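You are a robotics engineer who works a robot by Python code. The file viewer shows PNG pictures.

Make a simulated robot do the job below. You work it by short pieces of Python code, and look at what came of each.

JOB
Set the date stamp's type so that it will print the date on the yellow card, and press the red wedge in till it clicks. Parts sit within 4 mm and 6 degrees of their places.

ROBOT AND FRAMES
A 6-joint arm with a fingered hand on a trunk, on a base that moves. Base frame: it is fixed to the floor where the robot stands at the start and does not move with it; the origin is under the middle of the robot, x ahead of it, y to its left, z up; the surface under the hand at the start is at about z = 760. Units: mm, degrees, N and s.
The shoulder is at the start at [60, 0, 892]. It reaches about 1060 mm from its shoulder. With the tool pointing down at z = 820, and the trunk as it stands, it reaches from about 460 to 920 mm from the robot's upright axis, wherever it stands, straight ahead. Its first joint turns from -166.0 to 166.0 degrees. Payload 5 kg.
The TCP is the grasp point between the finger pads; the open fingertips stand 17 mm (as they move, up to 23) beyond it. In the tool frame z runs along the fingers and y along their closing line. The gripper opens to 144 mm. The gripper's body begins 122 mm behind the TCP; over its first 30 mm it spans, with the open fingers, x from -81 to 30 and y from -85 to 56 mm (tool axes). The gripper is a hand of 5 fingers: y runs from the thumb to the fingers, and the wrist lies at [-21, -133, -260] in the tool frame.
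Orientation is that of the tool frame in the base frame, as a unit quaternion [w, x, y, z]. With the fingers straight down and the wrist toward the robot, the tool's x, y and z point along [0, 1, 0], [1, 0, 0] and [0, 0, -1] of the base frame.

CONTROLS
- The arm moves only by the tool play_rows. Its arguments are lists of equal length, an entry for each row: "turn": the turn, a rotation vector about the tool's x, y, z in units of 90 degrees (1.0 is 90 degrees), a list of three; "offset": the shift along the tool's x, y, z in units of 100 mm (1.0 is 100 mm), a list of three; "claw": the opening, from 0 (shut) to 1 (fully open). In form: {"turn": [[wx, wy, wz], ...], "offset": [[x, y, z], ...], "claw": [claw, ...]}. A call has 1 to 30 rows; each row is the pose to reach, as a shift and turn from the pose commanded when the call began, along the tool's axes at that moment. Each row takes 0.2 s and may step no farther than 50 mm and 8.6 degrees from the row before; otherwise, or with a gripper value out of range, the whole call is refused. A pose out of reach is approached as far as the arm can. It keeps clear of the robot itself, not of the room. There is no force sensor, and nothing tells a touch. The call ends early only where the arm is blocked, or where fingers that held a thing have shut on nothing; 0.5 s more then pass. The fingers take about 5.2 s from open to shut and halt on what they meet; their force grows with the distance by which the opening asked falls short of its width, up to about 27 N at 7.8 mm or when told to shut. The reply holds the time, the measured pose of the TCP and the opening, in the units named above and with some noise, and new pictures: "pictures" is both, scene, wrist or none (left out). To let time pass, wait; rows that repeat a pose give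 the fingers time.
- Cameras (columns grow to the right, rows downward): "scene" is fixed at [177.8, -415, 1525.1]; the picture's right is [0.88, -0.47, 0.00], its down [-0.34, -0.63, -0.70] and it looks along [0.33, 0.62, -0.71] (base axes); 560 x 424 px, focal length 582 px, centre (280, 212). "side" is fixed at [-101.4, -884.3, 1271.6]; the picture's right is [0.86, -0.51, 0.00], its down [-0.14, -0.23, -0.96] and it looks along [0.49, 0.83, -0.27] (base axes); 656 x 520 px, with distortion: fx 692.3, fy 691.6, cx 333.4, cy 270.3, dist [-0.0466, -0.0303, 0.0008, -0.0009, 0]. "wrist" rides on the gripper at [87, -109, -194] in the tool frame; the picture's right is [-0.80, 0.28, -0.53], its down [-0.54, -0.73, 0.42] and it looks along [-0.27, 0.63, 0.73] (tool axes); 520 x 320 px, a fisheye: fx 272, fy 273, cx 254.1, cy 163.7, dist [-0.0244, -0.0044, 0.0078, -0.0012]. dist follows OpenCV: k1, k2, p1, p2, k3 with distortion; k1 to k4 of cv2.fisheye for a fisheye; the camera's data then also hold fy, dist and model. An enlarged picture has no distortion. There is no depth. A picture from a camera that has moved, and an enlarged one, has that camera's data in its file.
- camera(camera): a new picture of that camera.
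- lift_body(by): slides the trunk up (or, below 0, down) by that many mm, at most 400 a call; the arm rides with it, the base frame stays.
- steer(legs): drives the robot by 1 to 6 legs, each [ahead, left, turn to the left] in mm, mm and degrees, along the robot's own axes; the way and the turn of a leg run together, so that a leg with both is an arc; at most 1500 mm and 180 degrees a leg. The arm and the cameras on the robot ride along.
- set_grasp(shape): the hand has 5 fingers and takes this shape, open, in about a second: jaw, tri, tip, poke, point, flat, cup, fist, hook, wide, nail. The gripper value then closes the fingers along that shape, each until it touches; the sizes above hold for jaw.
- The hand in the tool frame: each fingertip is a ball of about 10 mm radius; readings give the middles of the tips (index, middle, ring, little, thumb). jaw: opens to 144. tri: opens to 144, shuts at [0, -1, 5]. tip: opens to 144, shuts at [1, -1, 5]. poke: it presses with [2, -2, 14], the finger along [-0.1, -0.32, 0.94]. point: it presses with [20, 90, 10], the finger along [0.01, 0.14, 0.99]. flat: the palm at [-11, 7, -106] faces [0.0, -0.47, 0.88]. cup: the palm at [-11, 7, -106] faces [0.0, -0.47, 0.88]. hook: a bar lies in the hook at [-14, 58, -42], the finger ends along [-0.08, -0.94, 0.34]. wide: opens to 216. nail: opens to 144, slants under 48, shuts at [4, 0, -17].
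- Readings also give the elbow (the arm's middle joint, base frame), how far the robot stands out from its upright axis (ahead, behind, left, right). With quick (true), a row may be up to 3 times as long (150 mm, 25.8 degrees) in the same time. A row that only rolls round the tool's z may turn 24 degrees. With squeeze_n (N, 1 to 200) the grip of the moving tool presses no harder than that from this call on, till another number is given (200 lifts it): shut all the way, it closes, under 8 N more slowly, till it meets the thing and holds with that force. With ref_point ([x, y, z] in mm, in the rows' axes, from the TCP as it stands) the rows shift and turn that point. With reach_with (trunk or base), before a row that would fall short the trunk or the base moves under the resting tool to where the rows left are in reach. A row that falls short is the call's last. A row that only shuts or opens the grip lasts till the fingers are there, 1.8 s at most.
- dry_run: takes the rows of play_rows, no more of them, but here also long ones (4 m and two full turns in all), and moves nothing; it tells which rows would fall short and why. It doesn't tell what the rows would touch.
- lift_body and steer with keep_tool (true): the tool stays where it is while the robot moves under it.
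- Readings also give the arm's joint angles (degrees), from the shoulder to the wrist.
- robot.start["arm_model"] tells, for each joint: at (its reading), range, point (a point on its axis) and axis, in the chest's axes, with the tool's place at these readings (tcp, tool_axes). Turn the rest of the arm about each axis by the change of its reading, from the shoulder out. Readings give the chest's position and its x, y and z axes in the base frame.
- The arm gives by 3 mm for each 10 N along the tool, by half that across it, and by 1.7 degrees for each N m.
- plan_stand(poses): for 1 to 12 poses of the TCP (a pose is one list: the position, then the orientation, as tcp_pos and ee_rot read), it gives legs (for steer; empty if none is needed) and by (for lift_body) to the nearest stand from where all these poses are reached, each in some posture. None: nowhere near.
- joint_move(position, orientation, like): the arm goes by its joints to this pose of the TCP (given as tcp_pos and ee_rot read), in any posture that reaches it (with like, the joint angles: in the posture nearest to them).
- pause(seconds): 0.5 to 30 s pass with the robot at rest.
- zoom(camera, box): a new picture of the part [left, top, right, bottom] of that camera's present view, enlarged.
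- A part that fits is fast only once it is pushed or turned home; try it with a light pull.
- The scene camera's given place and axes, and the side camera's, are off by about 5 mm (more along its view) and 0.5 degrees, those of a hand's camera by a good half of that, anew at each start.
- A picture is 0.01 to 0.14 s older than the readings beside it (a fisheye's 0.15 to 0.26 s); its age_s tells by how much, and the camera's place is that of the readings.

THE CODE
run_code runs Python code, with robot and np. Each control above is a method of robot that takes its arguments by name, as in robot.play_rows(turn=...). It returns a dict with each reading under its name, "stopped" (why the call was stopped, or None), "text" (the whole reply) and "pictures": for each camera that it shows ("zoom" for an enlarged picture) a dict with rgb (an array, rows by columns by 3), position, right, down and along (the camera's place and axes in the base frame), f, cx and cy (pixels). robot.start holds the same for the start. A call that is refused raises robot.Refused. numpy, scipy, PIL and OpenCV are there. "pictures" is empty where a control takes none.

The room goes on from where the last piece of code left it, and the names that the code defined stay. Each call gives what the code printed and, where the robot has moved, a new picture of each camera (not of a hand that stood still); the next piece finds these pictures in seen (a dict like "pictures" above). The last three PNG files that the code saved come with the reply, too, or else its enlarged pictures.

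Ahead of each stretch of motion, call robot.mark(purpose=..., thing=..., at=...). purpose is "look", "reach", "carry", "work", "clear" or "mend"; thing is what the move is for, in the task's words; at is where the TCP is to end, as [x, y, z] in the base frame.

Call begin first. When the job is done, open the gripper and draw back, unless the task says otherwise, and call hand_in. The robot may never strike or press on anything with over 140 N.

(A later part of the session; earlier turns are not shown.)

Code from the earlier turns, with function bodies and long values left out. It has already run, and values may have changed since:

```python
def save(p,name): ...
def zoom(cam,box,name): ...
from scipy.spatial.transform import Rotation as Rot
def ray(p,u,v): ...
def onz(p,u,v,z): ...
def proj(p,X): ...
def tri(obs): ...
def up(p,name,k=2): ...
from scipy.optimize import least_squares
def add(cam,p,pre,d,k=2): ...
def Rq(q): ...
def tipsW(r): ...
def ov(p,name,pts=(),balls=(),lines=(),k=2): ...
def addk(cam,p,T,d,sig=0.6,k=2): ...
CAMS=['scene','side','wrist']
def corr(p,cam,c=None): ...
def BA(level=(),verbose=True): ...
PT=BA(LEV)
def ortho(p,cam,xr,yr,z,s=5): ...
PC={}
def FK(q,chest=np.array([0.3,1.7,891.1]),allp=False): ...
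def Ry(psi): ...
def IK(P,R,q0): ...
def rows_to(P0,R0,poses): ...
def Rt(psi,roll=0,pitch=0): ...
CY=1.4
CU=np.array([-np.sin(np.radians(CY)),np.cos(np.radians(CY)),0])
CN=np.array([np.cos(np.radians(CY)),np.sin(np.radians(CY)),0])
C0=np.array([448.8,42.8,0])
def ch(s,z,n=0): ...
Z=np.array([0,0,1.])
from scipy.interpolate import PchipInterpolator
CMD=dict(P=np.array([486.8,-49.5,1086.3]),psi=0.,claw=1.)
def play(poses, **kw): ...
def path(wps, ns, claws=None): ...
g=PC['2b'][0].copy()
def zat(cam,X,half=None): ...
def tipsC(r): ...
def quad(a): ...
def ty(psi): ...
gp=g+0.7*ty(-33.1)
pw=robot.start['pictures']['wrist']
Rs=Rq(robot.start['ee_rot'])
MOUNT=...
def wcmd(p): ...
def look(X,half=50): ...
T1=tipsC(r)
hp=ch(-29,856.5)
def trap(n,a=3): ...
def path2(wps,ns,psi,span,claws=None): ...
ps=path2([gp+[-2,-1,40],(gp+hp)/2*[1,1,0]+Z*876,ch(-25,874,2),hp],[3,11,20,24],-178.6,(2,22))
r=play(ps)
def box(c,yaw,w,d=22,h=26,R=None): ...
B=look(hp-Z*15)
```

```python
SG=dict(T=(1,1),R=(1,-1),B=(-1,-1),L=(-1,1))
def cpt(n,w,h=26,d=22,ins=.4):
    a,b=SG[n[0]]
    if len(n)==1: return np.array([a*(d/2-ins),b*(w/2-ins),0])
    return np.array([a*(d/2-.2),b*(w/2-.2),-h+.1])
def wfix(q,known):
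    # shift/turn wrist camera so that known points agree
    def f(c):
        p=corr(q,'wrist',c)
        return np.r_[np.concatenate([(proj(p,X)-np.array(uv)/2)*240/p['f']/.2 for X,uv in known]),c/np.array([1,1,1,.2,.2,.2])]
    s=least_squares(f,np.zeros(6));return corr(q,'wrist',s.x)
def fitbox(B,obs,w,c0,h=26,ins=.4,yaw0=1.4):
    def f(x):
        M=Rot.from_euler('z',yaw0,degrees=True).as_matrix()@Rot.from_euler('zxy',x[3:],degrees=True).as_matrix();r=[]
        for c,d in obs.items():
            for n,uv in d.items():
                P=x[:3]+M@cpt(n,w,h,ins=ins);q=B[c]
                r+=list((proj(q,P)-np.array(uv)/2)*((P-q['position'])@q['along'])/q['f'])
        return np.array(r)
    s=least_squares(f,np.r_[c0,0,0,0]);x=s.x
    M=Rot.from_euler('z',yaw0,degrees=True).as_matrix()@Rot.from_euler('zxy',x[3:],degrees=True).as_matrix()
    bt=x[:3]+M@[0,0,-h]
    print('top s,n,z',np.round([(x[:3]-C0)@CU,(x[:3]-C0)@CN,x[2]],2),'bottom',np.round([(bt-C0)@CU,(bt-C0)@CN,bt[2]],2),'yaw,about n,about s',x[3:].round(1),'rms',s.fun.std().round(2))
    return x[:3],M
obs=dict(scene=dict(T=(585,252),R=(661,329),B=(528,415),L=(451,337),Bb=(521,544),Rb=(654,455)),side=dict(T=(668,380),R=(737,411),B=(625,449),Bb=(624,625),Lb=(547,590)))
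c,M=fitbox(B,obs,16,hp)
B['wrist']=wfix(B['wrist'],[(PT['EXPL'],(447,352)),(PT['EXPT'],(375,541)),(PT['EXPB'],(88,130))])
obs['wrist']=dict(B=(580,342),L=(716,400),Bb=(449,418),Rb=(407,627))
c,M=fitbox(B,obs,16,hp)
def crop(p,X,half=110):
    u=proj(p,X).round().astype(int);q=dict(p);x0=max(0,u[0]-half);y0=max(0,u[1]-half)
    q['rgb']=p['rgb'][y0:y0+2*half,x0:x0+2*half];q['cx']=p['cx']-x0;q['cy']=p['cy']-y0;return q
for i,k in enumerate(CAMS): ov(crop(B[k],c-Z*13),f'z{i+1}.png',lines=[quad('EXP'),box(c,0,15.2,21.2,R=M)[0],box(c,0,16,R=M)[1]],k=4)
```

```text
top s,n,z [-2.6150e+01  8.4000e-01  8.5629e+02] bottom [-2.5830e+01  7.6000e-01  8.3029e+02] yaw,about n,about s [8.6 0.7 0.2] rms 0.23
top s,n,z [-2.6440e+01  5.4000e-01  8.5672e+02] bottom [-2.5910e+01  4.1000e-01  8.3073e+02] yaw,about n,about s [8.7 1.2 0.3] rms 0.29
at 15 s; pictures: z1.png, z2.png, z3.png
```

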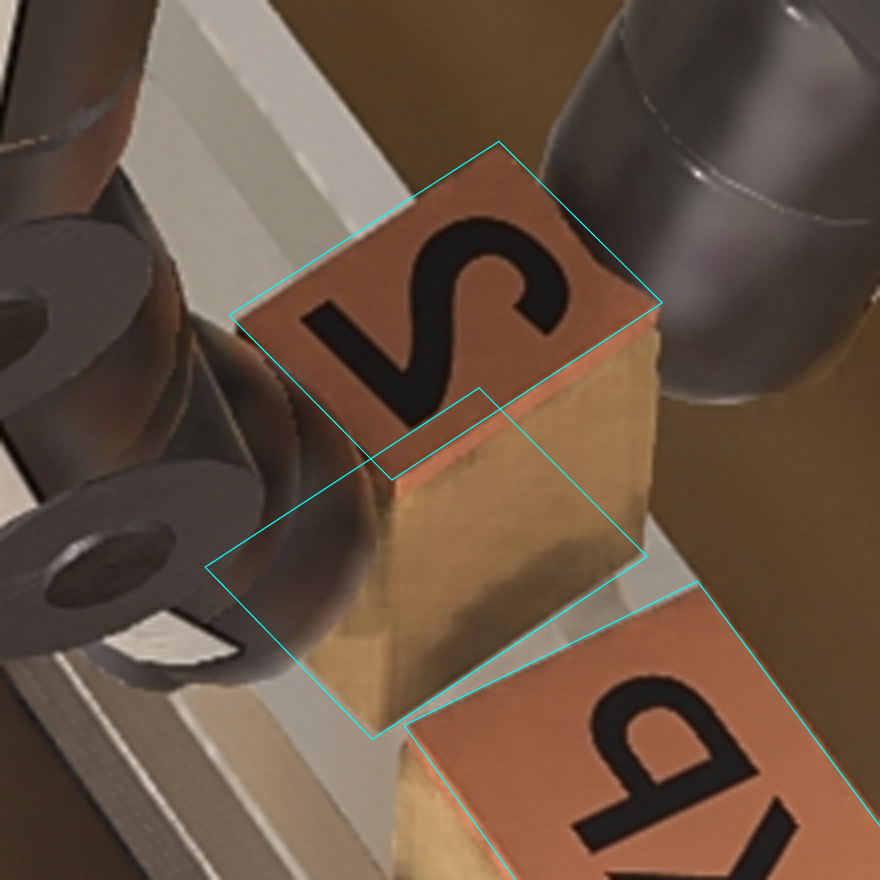

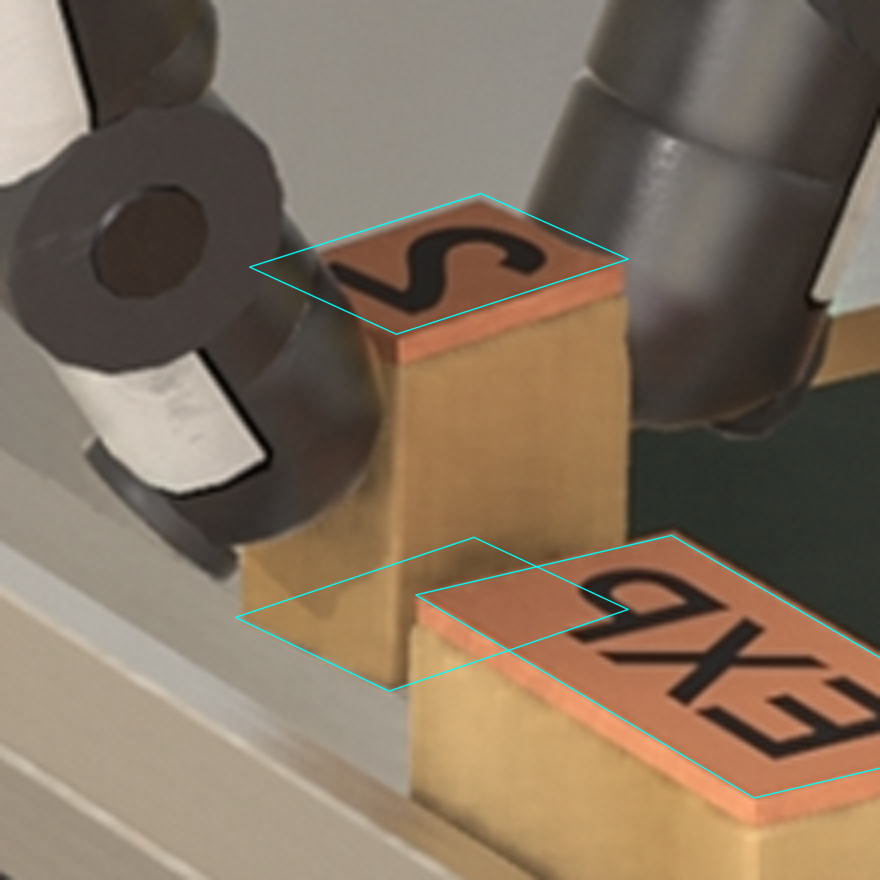

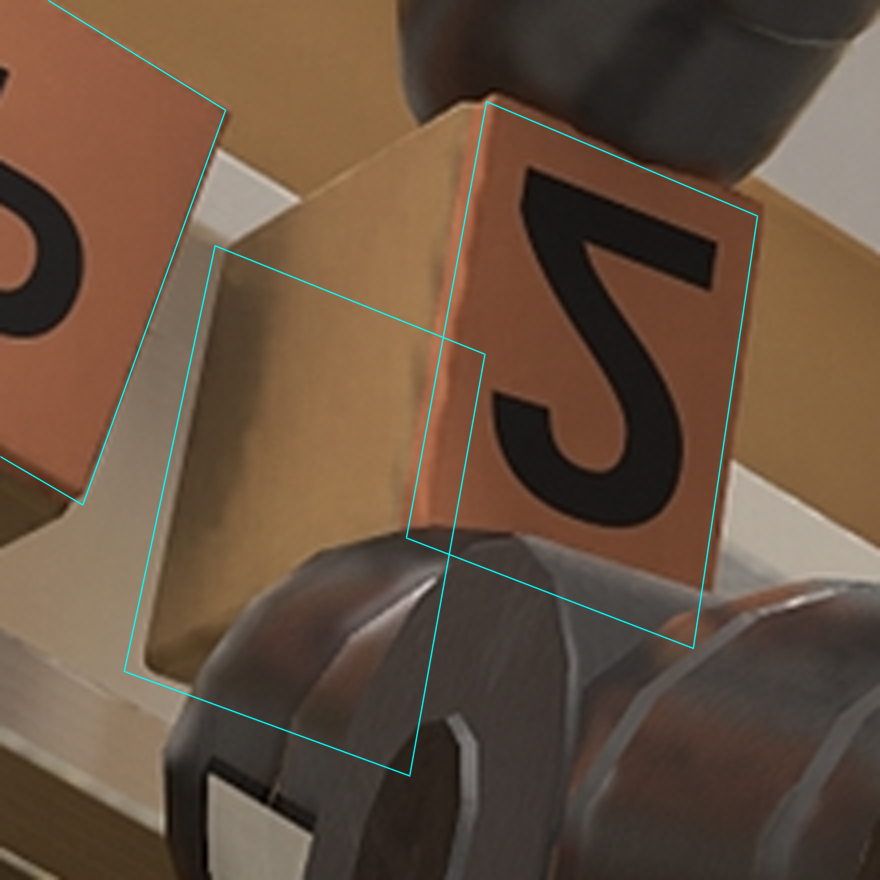

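```python
np.set_printoptions(suppress=True)
def aim(c,yawerr,target):
    off=Rot.from_euler('z',-yawerr,degrees=True).as_matrix()@(c-CMD['P'])
    return target-off,CMD['psi']-yawerr
c=ch(-26.2,856.4,0.7)
tg=ch(-31.0,853,-0.1)
P,a=aim(c,8.6,tg)
r=play(path2([P],[3],a,(0,3)))
def show(c,w,M=None,half=110,k=4,h=26,ins=.4,extra=()):
    global B
    B=look(c-Z*13);M=Rot.from_euler('z',CY,degrees=True).as_matrix() if M is None else M
    B={n:crop(B[n],c-Z*13,half if n!='wrist' else int(half*1.15)) for n in CAMS}
    for i,n in enumerate(CAMS): ov(B[n],f'z{i+1}.png',pts=list(box(c,0,w-2*ins,22-2*ins,R=M)[0])+list(box(c,0,w,h=h,R=M)[1])+list(extra),k=k)
show(tg,16,extra=quad('EXP'))
```

```text
t 15.9 stopped None cmd [448.4   9.1 853.1] -187.2 err [ 0.8 -2.1  0.4] [0.02 0.32 0.07] w 19.0 tips [1.0, 16.6, 5.6] [-2.3, -19.2, 4.2] q [-1.2, 22.5, 0.0, 85.6, -48.6, 139.8, 134.6]
at 16 s; pictures: scene, wrist, side, z1.png, z2.png, z3.png
```

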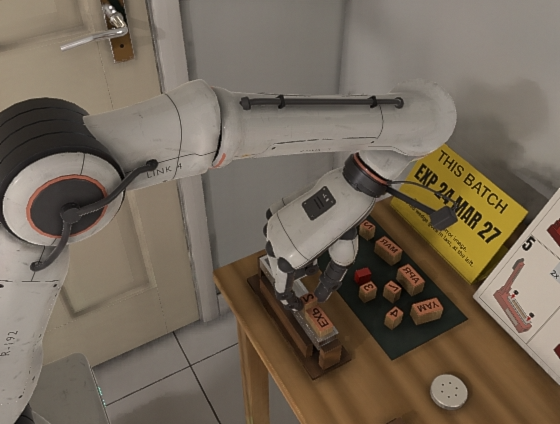

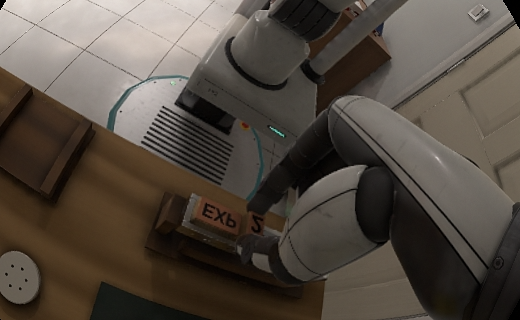

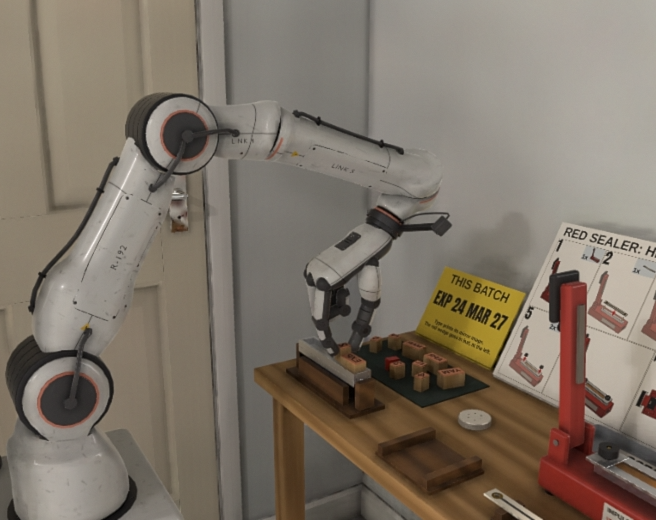

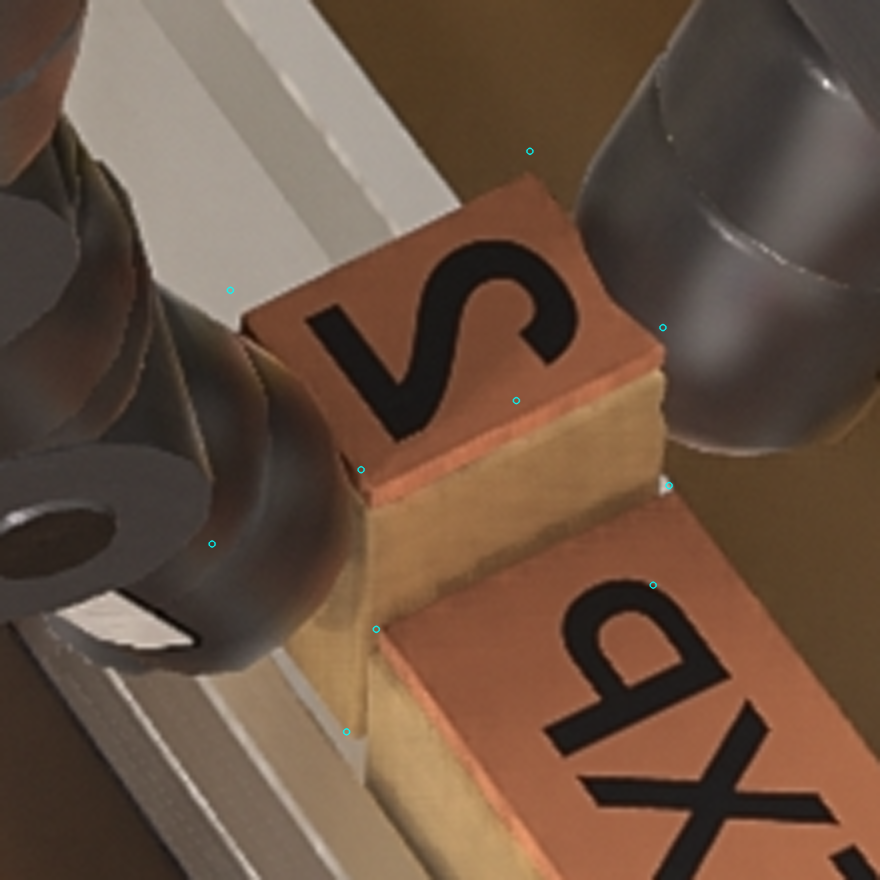

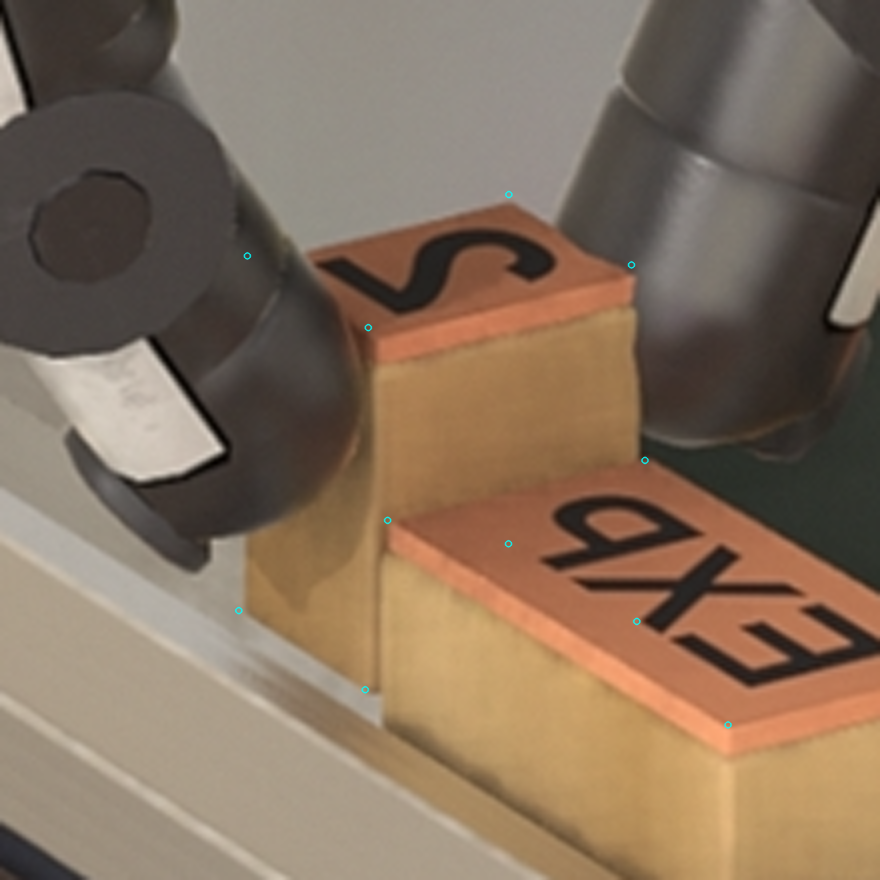

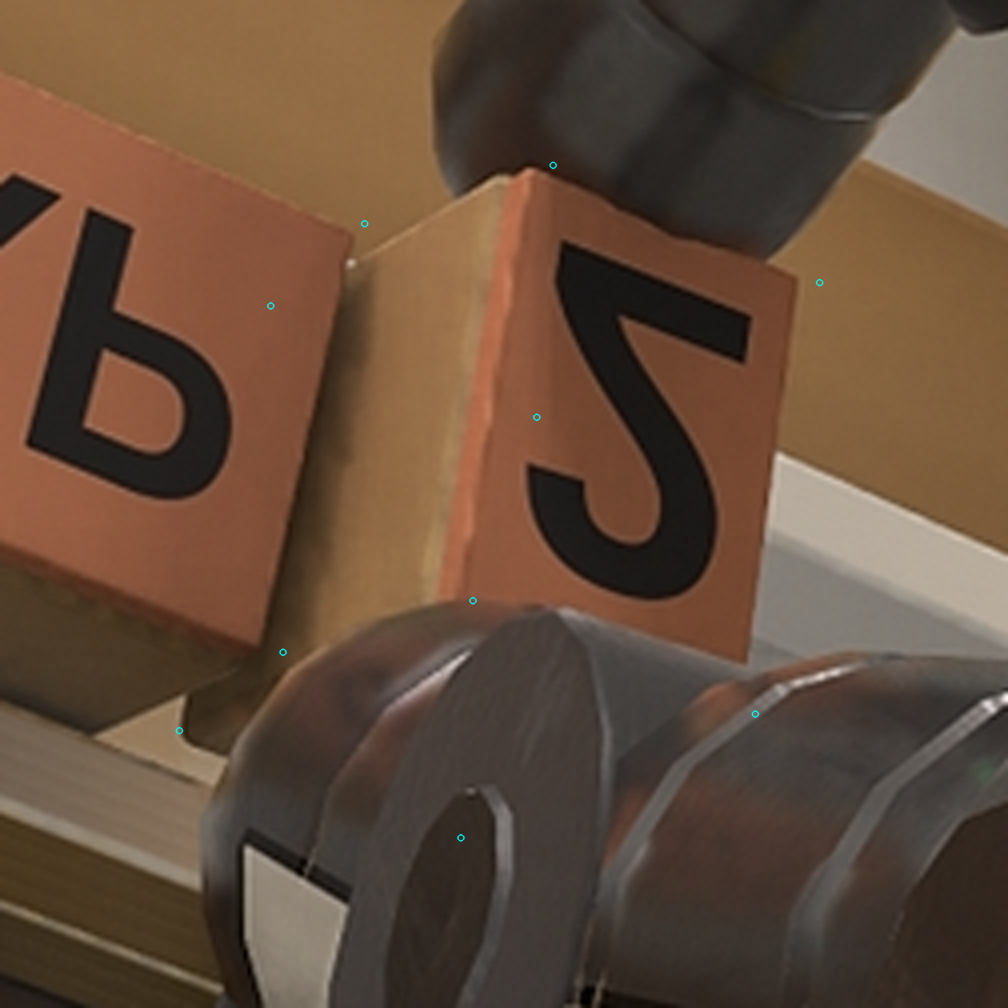

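```python
def half(o): return {c:{n:(u/2,v/2) for n,(u,v) in d.items()} for c,d in o.items()}
obs=half(dict(scene=dict(T=(532,172),R=(664,348),B=(369,491),L=(242,315),Bb=(354,741)),side=dict(T=(511,202),R=(633,274),B=(379,337),Bb=(373,697),Lb=(245,615))))
c,M=fitbox(B,obs,16,tg)
obs=half(dict(scene=dict(T=(669,490),L=(379,632)),side=dict(T=(645,459),L=(389,521),B=(730,727))))
print([np.round([(X-C0)@CU,(X-C0)@CN,X[2]],2) for X in [tri([(B[k],*(np.array(obs[k][n])/2)) for k in obs])[0] for n in 'TL']])
print([np.round([(X-C0)@CU,(X-C0)@CN,X[2]],2) for X in [PT[n] for n in ['IT','IL','IF','CT','CL','CR','CB']]])
```

```text
top s,n,z [-32.44  -0.59 852.97] bottom [-32.02  -0.56 826.97] yaw,about n,about s [ 1.   0.9 -0.1] rms 0.17
[array([-41.06,  10.1 , 839.8 ]), array([-41.45, -10.72, 840.  ])]
[array([ 81.77,  11.15, 825.98]), array([ 82.13, -10.97, 825.8 ]), array([ 82.74,  11.46, 814.2 ]), array([ 88.41,  16.18, 825.63]), array([ 88.31, -16.09, 825.65]), array([-88.39,  16.03, 825.6 ]), array([-88.43, -16.2 , 825.67])]
at 16 s; pictures: none, as the robot has not moved
```

```python
P=CMD['P']+CN*0.4+CU*0.1
r=play(path2([P-Z*1.0,P-Z*12.6],[2,6],CMD['psi']-0.7,(0,2)))
tg=ch(-32.3,840.3,-0.2);show(tg,16,extra=quad('EXP'))
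```

```text
t 17.6 stopped None cmd [448.8   9.2 840.5] -187.9 err [-0.3 -0.9 -0.8] [-0.08  0.09  0.03] w 19.0 tips [1.0, 16.6, 5.6] [-2.3, -19.2, 4.2] q [-1.1, 22.9, 0.0, 86.8, -45.5, 136.2, 137.7]
at 18 s; pictures: scene, wrist, side, z1.png, z2.png, z3.png
```

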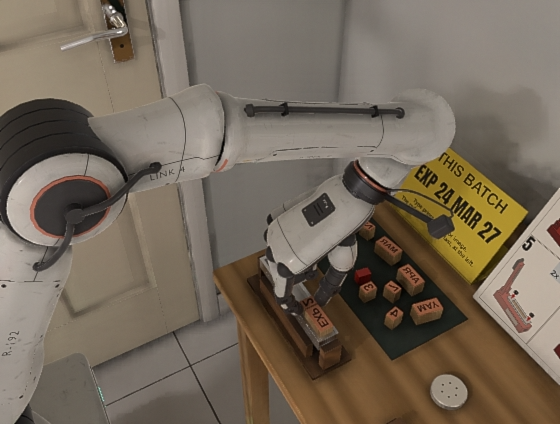

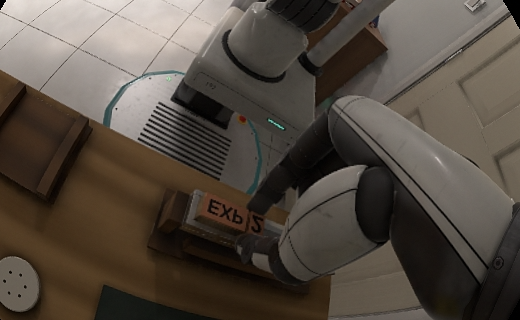

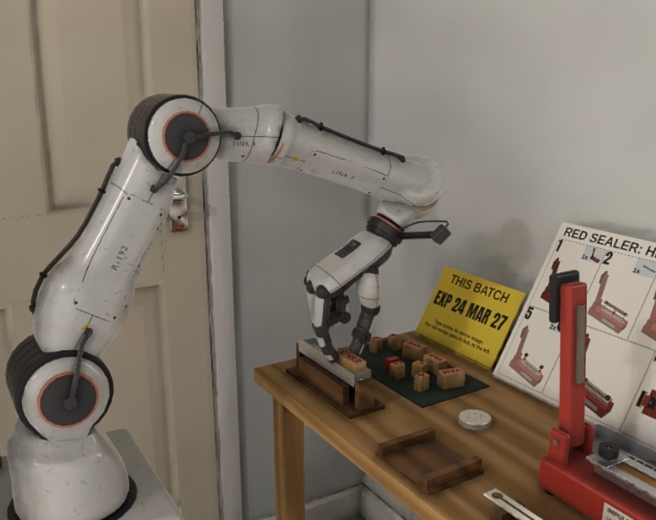

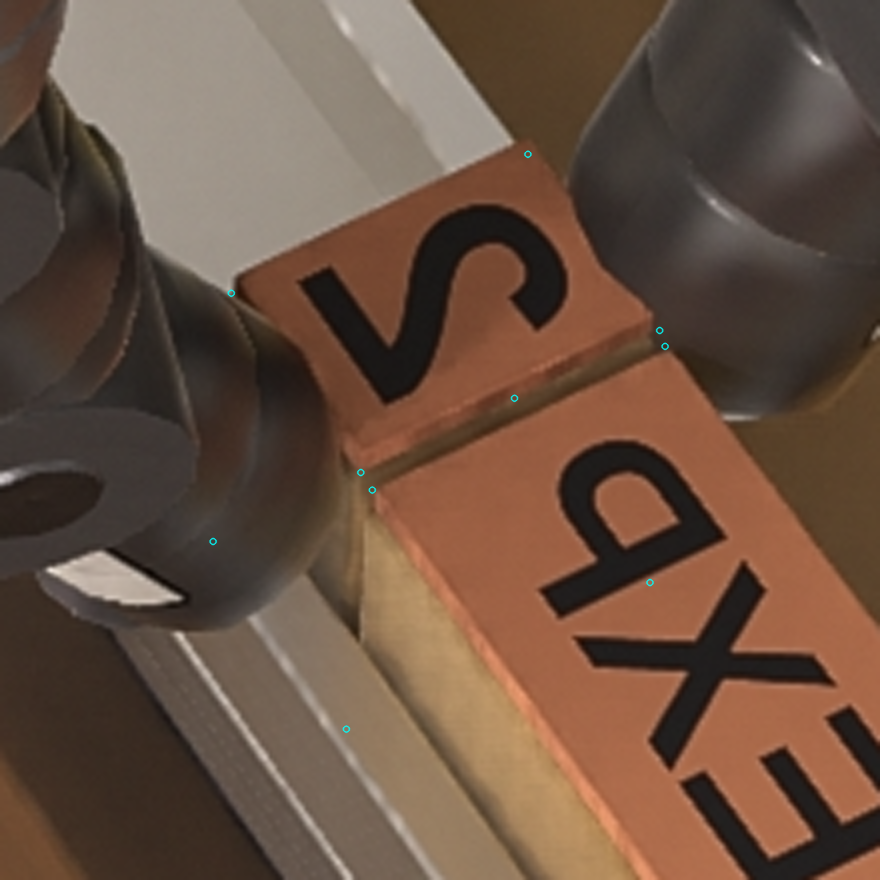

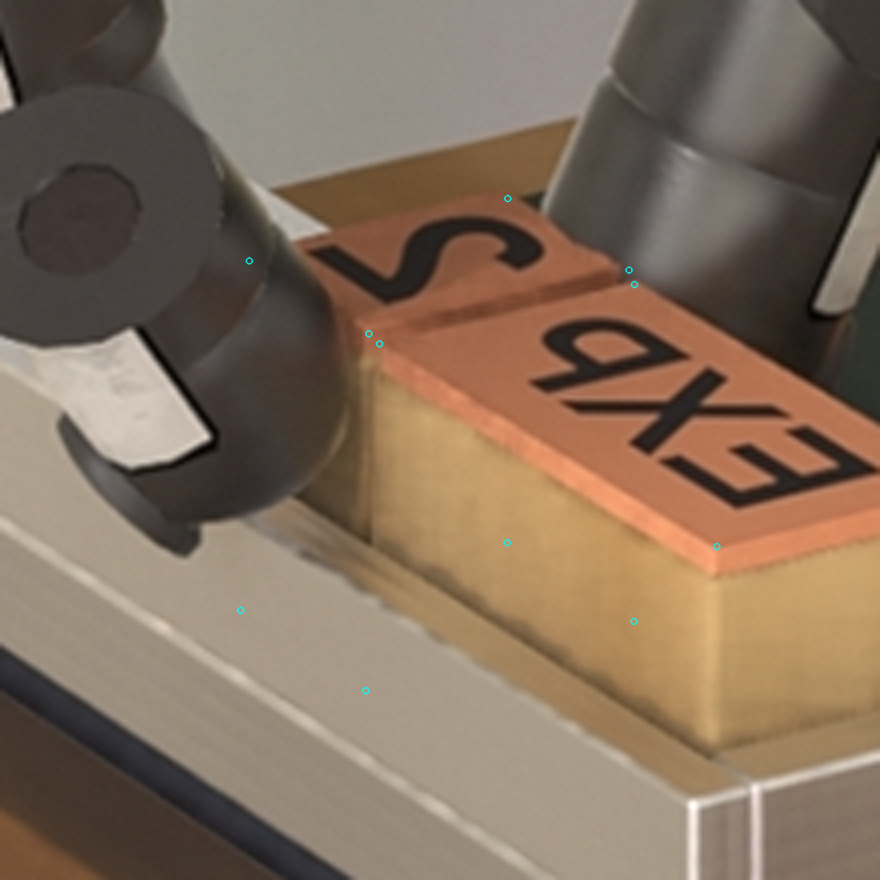

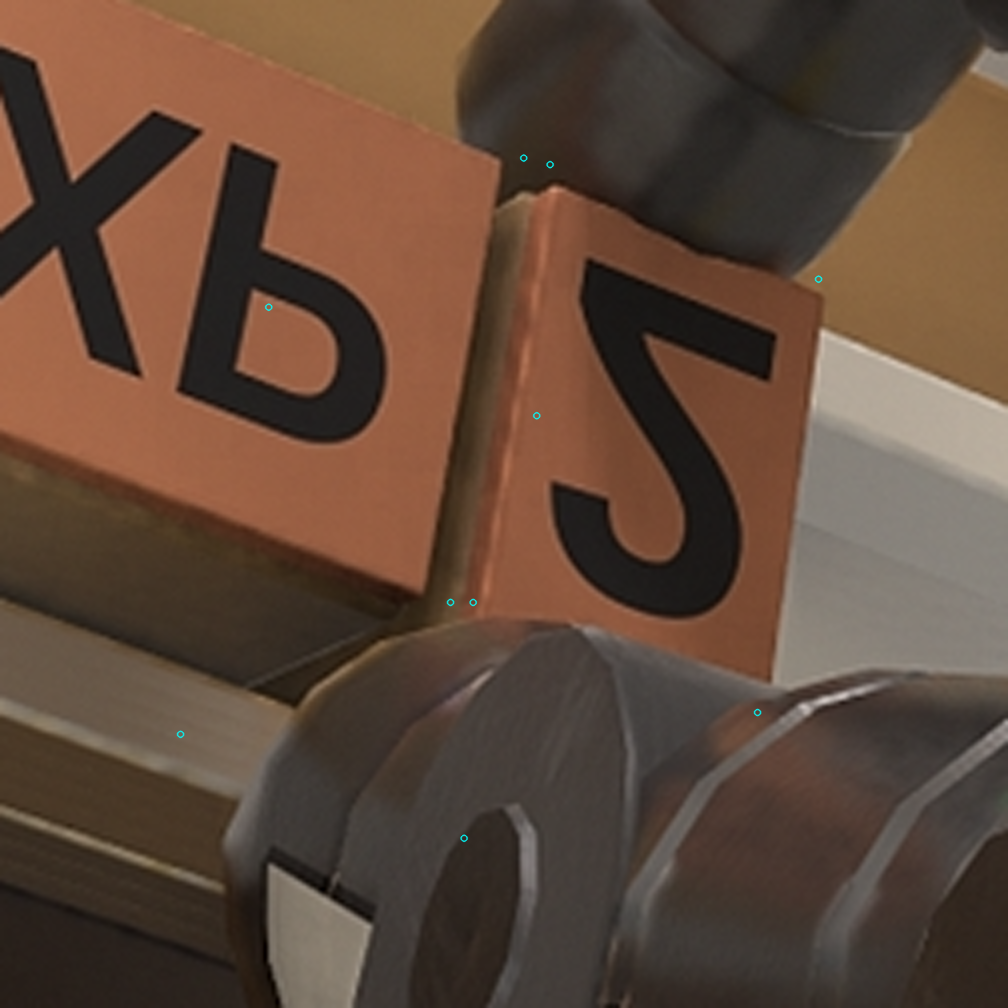

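```python
def snz(X): return np.round([(X-C0)@CU,(X-C0)@CN,X[2]],2)
def tris(o,k=4):
    for n in o['scene']:
        if n in o['side']:
            X,e=tri([(B[c],*(np.array(o[c][n])/k)) for c in ['scene','side']]);print(n,snz(X),e)
tris(dict(scene=dict(T=(530,138),R=(652,317),B=(357,452)),side=dict(T=(508,191),R=(620,263),B=(367,323))))
r=play(path2([CMD['P']-CU*1.6-Z*0.2],[2],CMD['psi'],(0,2)))
tg=ch(-32.9,840,-0.2);show(tg,15.8,extra=quad('EXP'))
```

```text
T [-23.78  11.12 840.4 ] [0. 0.]
R [-38.86  10.35 840.5 ] [0.1 0.1]
B [-38.66 -10.25 840.5 ] [0.1 0.1]
t 18.1 stopped None cmd [448.8   7.6 840.3] -187.9 err [1.  2.1 2.2] [0.09 0.08 0.03] w 19.5 tips [1.0, 16.6, 5.6] [-2.3, -19.2, 4.2] q [-1.0, 22.8, 0.0, 86.7, -45.8, 136.4, 137.4]
at 18 s; pictures: scene, wrist, side, z1.png, z2.png, z3.png
```

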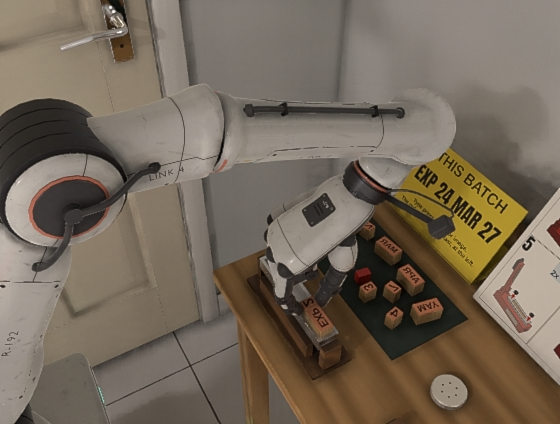

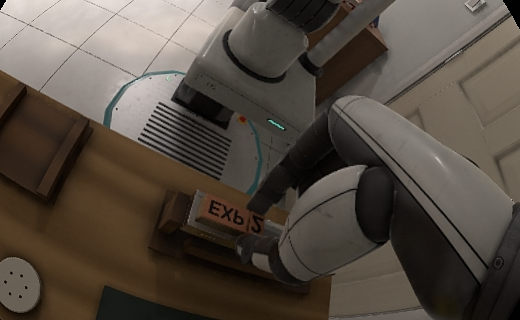

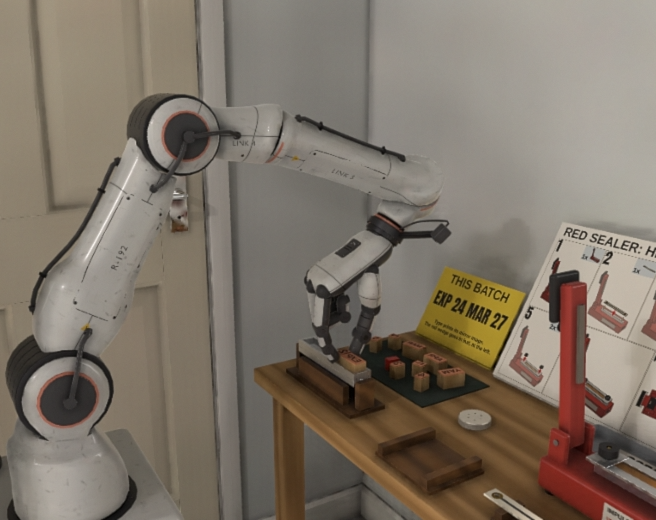

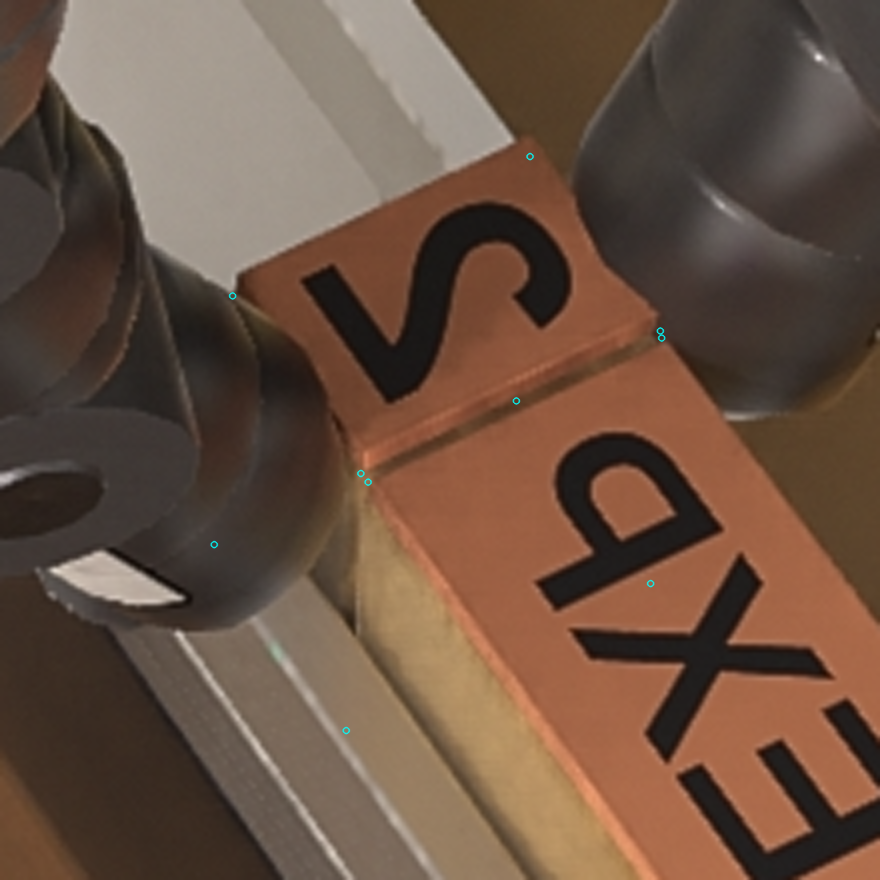

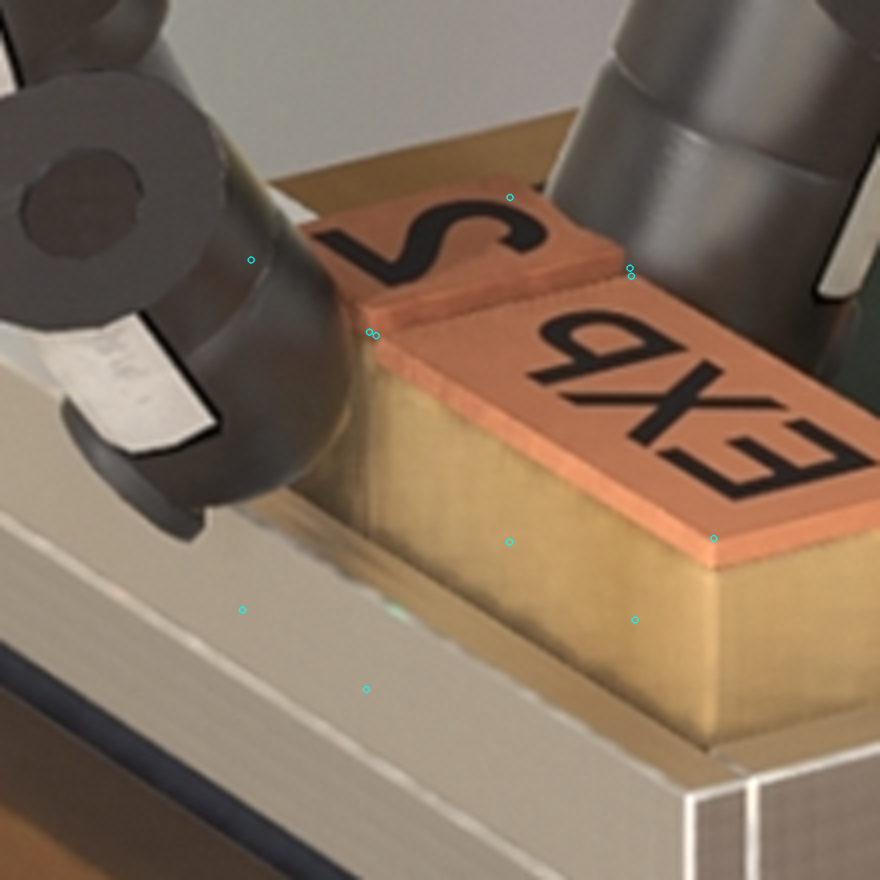

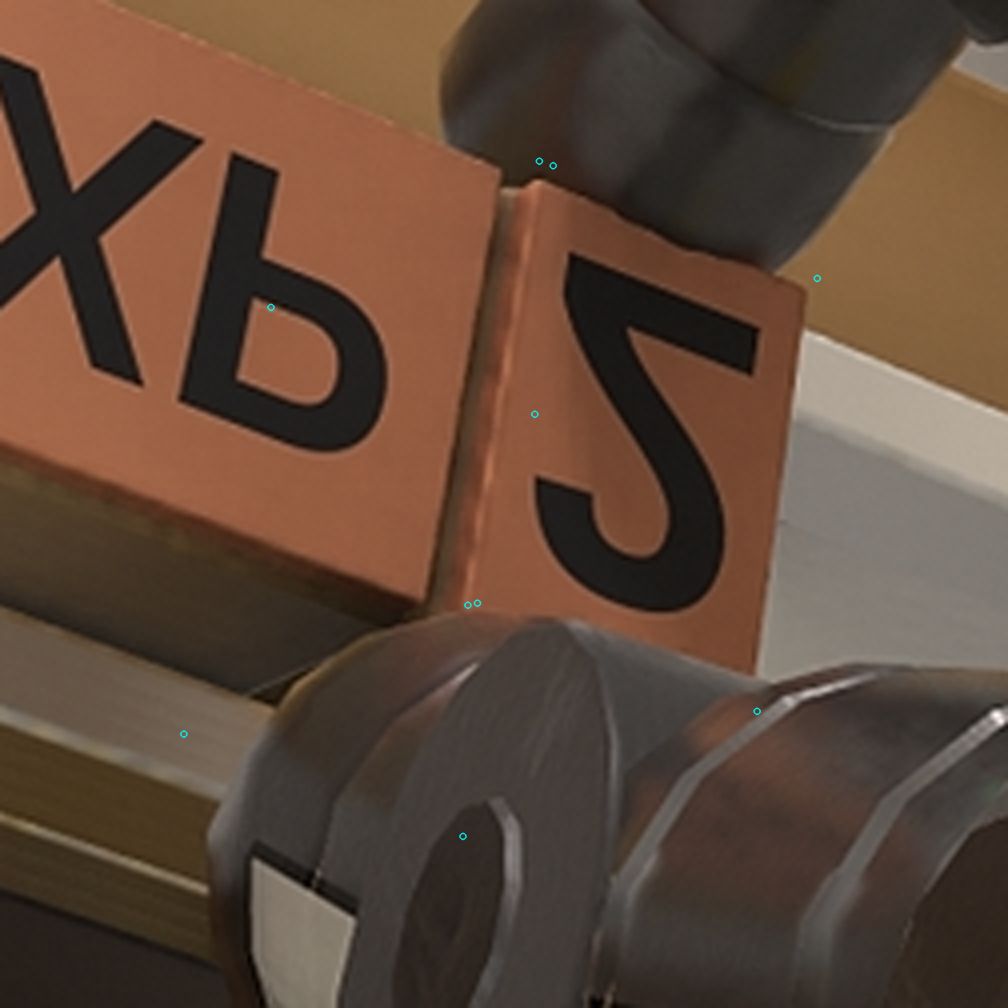

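```python
robot.mark(purpose='clear',thing='type 2',at=list(CMD['P']-Z*.7))
r=play([(CMD['P']-Z*0.7-CU*0.4,CMD['psi'],0.0),(CMD['P']-Z*0.7-CU*0.4,CMD['psi'],0.205)])
g=PC['4'][0].copy();g[2]=788.5;a=14.4;gp=g-0.6*ty(a)
robot.mark(purpose='reach',thing='type 4',at=list(gp))
p0=CMD['P'].copy()
ps=path2([p0+Z*28,(p0+gp)/2*[1,1,0]+Z*878,gp+[-5,2,55],gp+Z*24],[3,14,25,30],a,(2,29))
print(robot.dry_run(**rows_to(CMD['P'],Ry(CMD['psi']),[(P,Ry(a_),c) for P,a_,c in ps]))['text'])
r=play(ps)
def showg(r,g):
    global B
    B=look(g+Z*10);T1=tipsC(r)
    for i,c in enumerate(CAMS): ov(B[c],f'z{i+1}.png',balls=T1[[0,4]],lines=[quad(a) for a in ['4','7','W','MAR','2a','3']])
showg(r,g)
```

```text
t 19.6 stopped None cmd [448.9   7.2 839.6] -187.9 err [-0.5  0.2  0.6] [-0.08  0.09  0.03] w 30.2 tips [-0.2, 22.9, 5.1] [-1.4, -26.7, 4.3] q [-0.9, 22.9, 0.0, 86.8, -45.8, 136.3, 137.4]
would fall short: row 26, 27, 28, 29, 30 (row 26: joint 5 at its end (1 is at the shoulder); short by 3.0 mm and 192.0 degrees; another posture of the arm reaches the last pose; with reach_with the robot looks for a place from which the rows are in reach)
fingertips at the last pose, as now bent (base frame): [[600.0, -32.0, 808.0], [573.0, -51.0, 887.0], [575.0, -74.0, 897.0], [579.0, -91.0, 906.0], [551.0, -45.0, 809.0]]
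t 26.1 stopped None cmd [576.1 -37.3 812.5] 14.4 err [ 0.2 -0.1  0. ] [-0.09  0.07 -0.02] w 31.3 tips [2.1, 24.1, 5.0] [-0.4, -26.0, 4.3] q [11.8, 5.8, 0.0, 113.4, 22.3, 35.5, -58.1]
at 26 s; pictures: scene, wrist, side, z1.png, z2.png, z3.png
```

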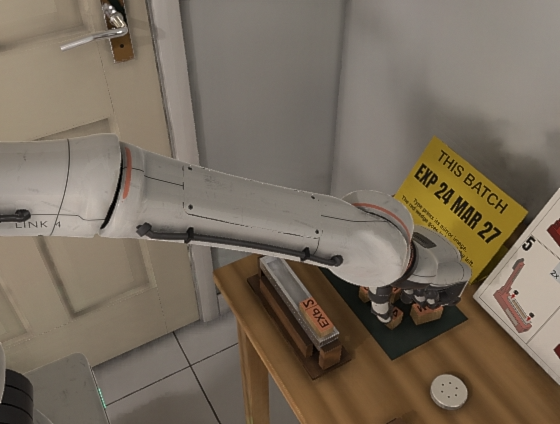

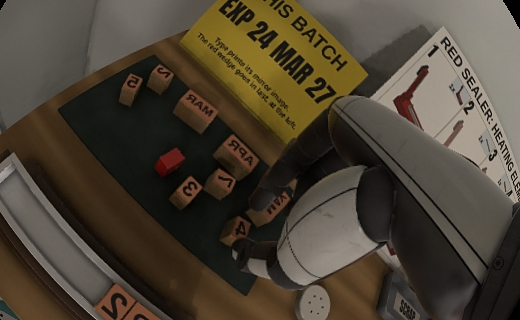

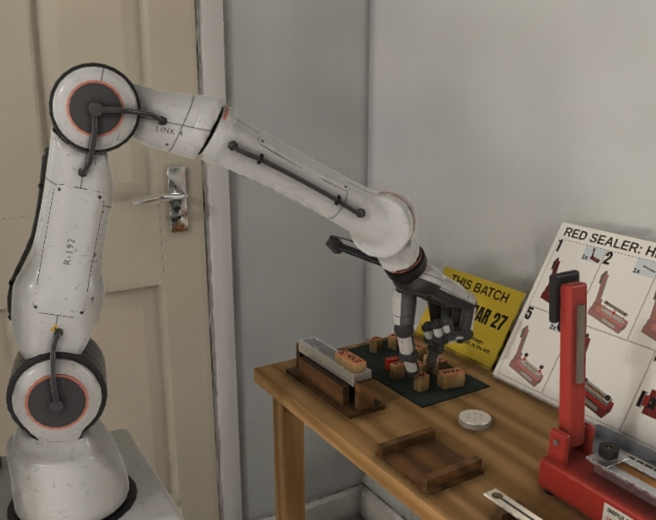

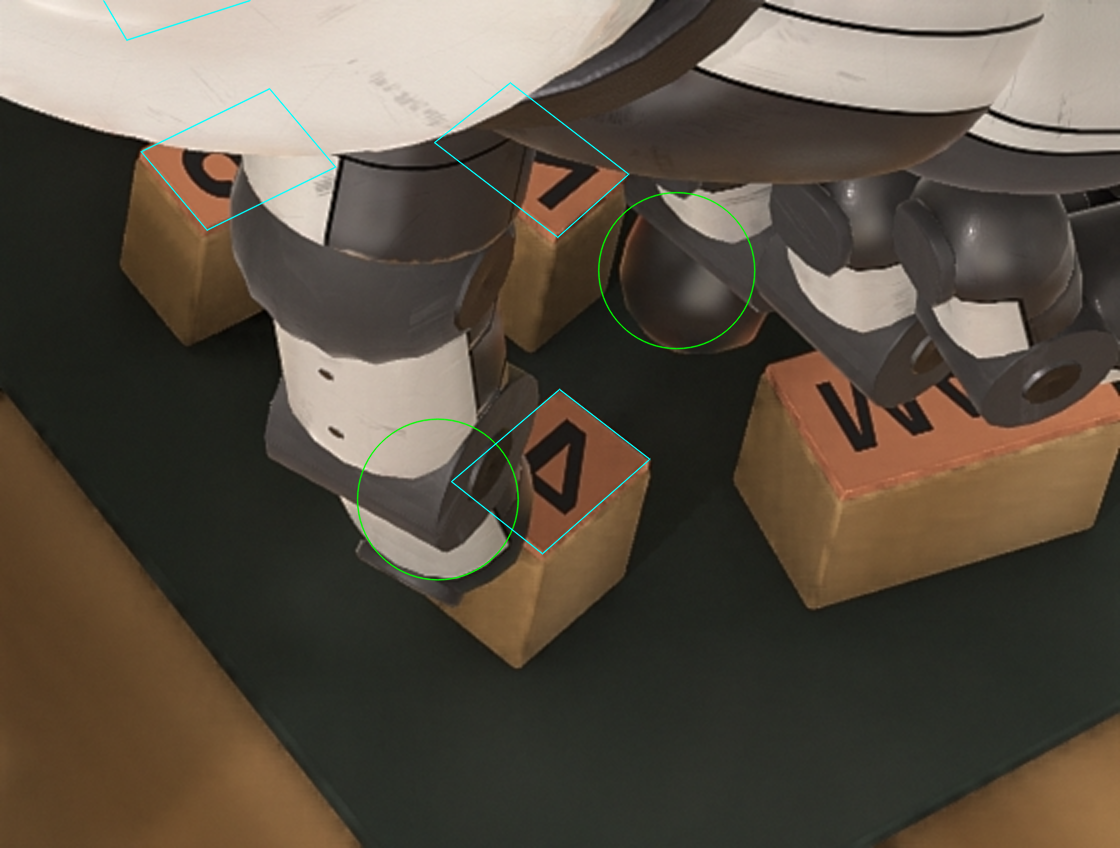

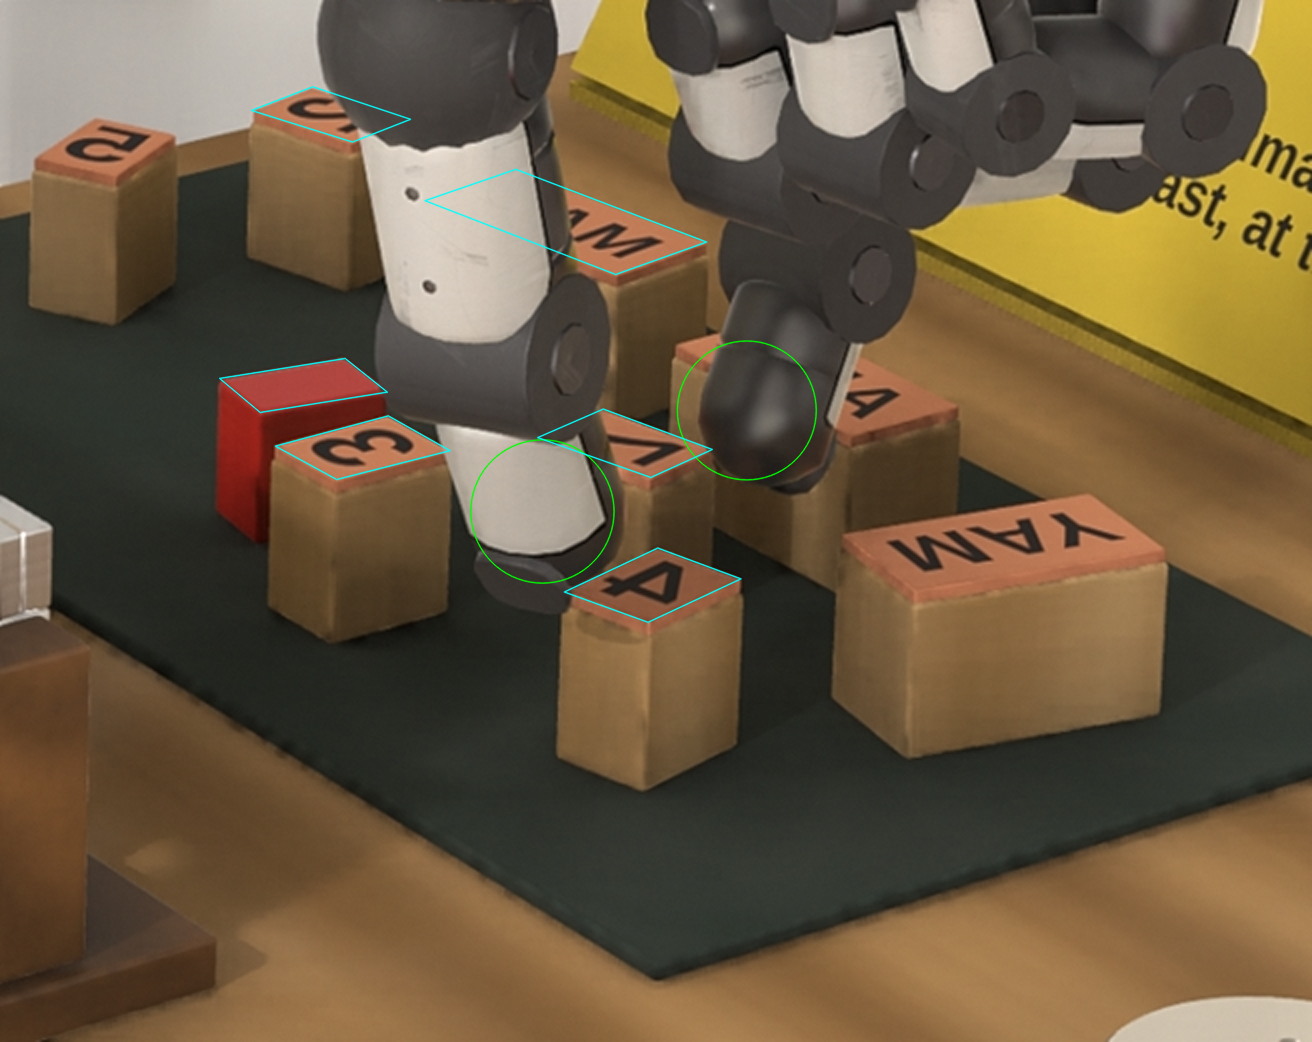

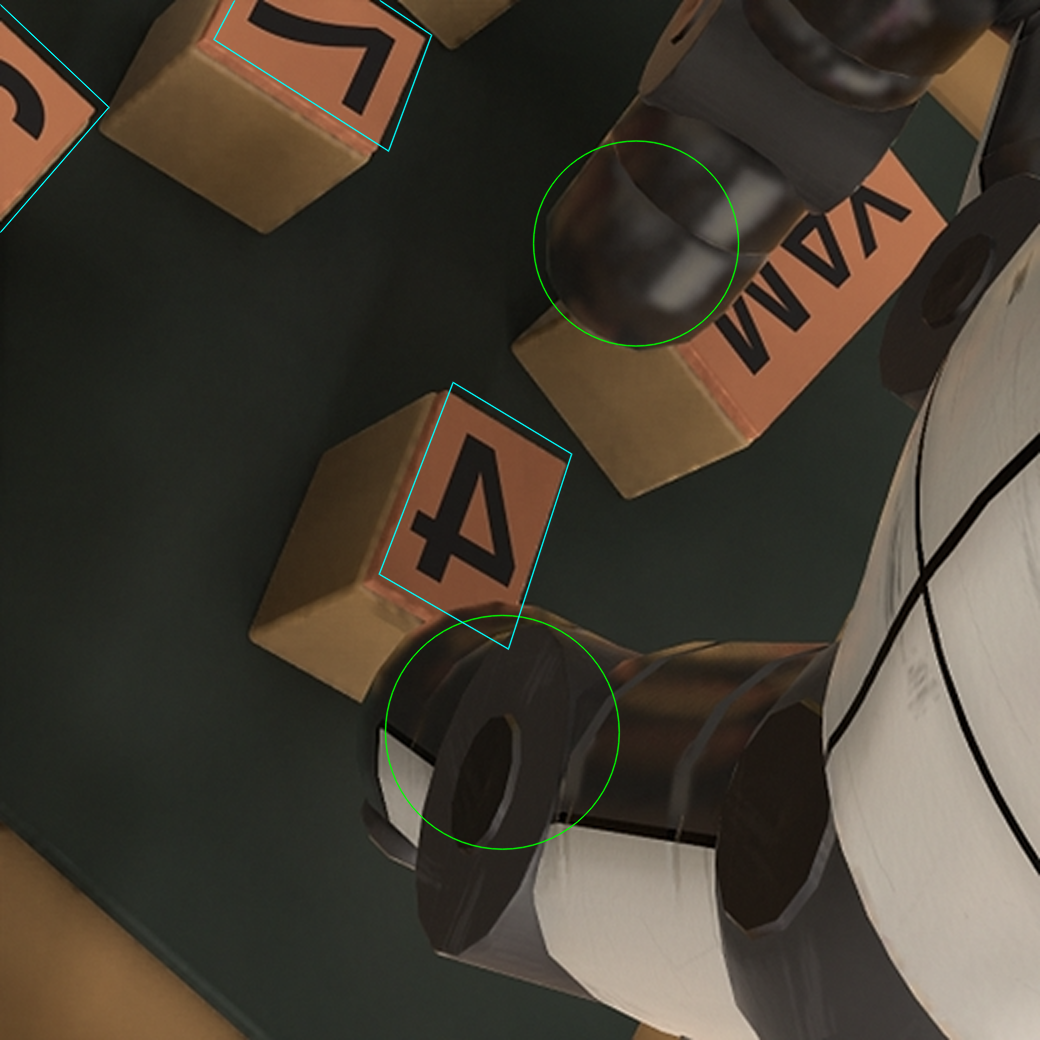

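```python
I,e=tri([(B['scene'],694/2,279/2),(B['side'],765/2,414/2)]);print(I,e,Ry(a).T@(I-CMD['P']))
Th,e=tri([(B['scene'],447/2,503/2),(B['side'],547/2,518/2)]);print(Th,e,Ry(a).T@(Th-CMD['P']))
MY,e=tri([(B['scene'],768/2,368/2),(B['side'],844/2,534/2)]);print(MY,e)
for X in (I,Th,MY): print((Ry(a).T@(X-g)).round(1))
tg=ch(-32.9,840,-0.2);show(tg,15.8,extra=quad('EXP'))
```

```text
[600.3 -31.4 807.4] [0.2 0.2] [-0.35474554 24.9250839   5.1       ]
[552.  -44.4 807.1] [0.3 0.3] [ -0.93460508 -25.09045131   5.4       ]
[611.  -37.4 788.6] [0.1 0.1]
[ -0.4  24.3 -18.9]
[ -0.9 -25.7 -18.6]
[-8.8 33.2 -0.1]
at 26 s; pictures: z1.png, z2.png, z3.png
```

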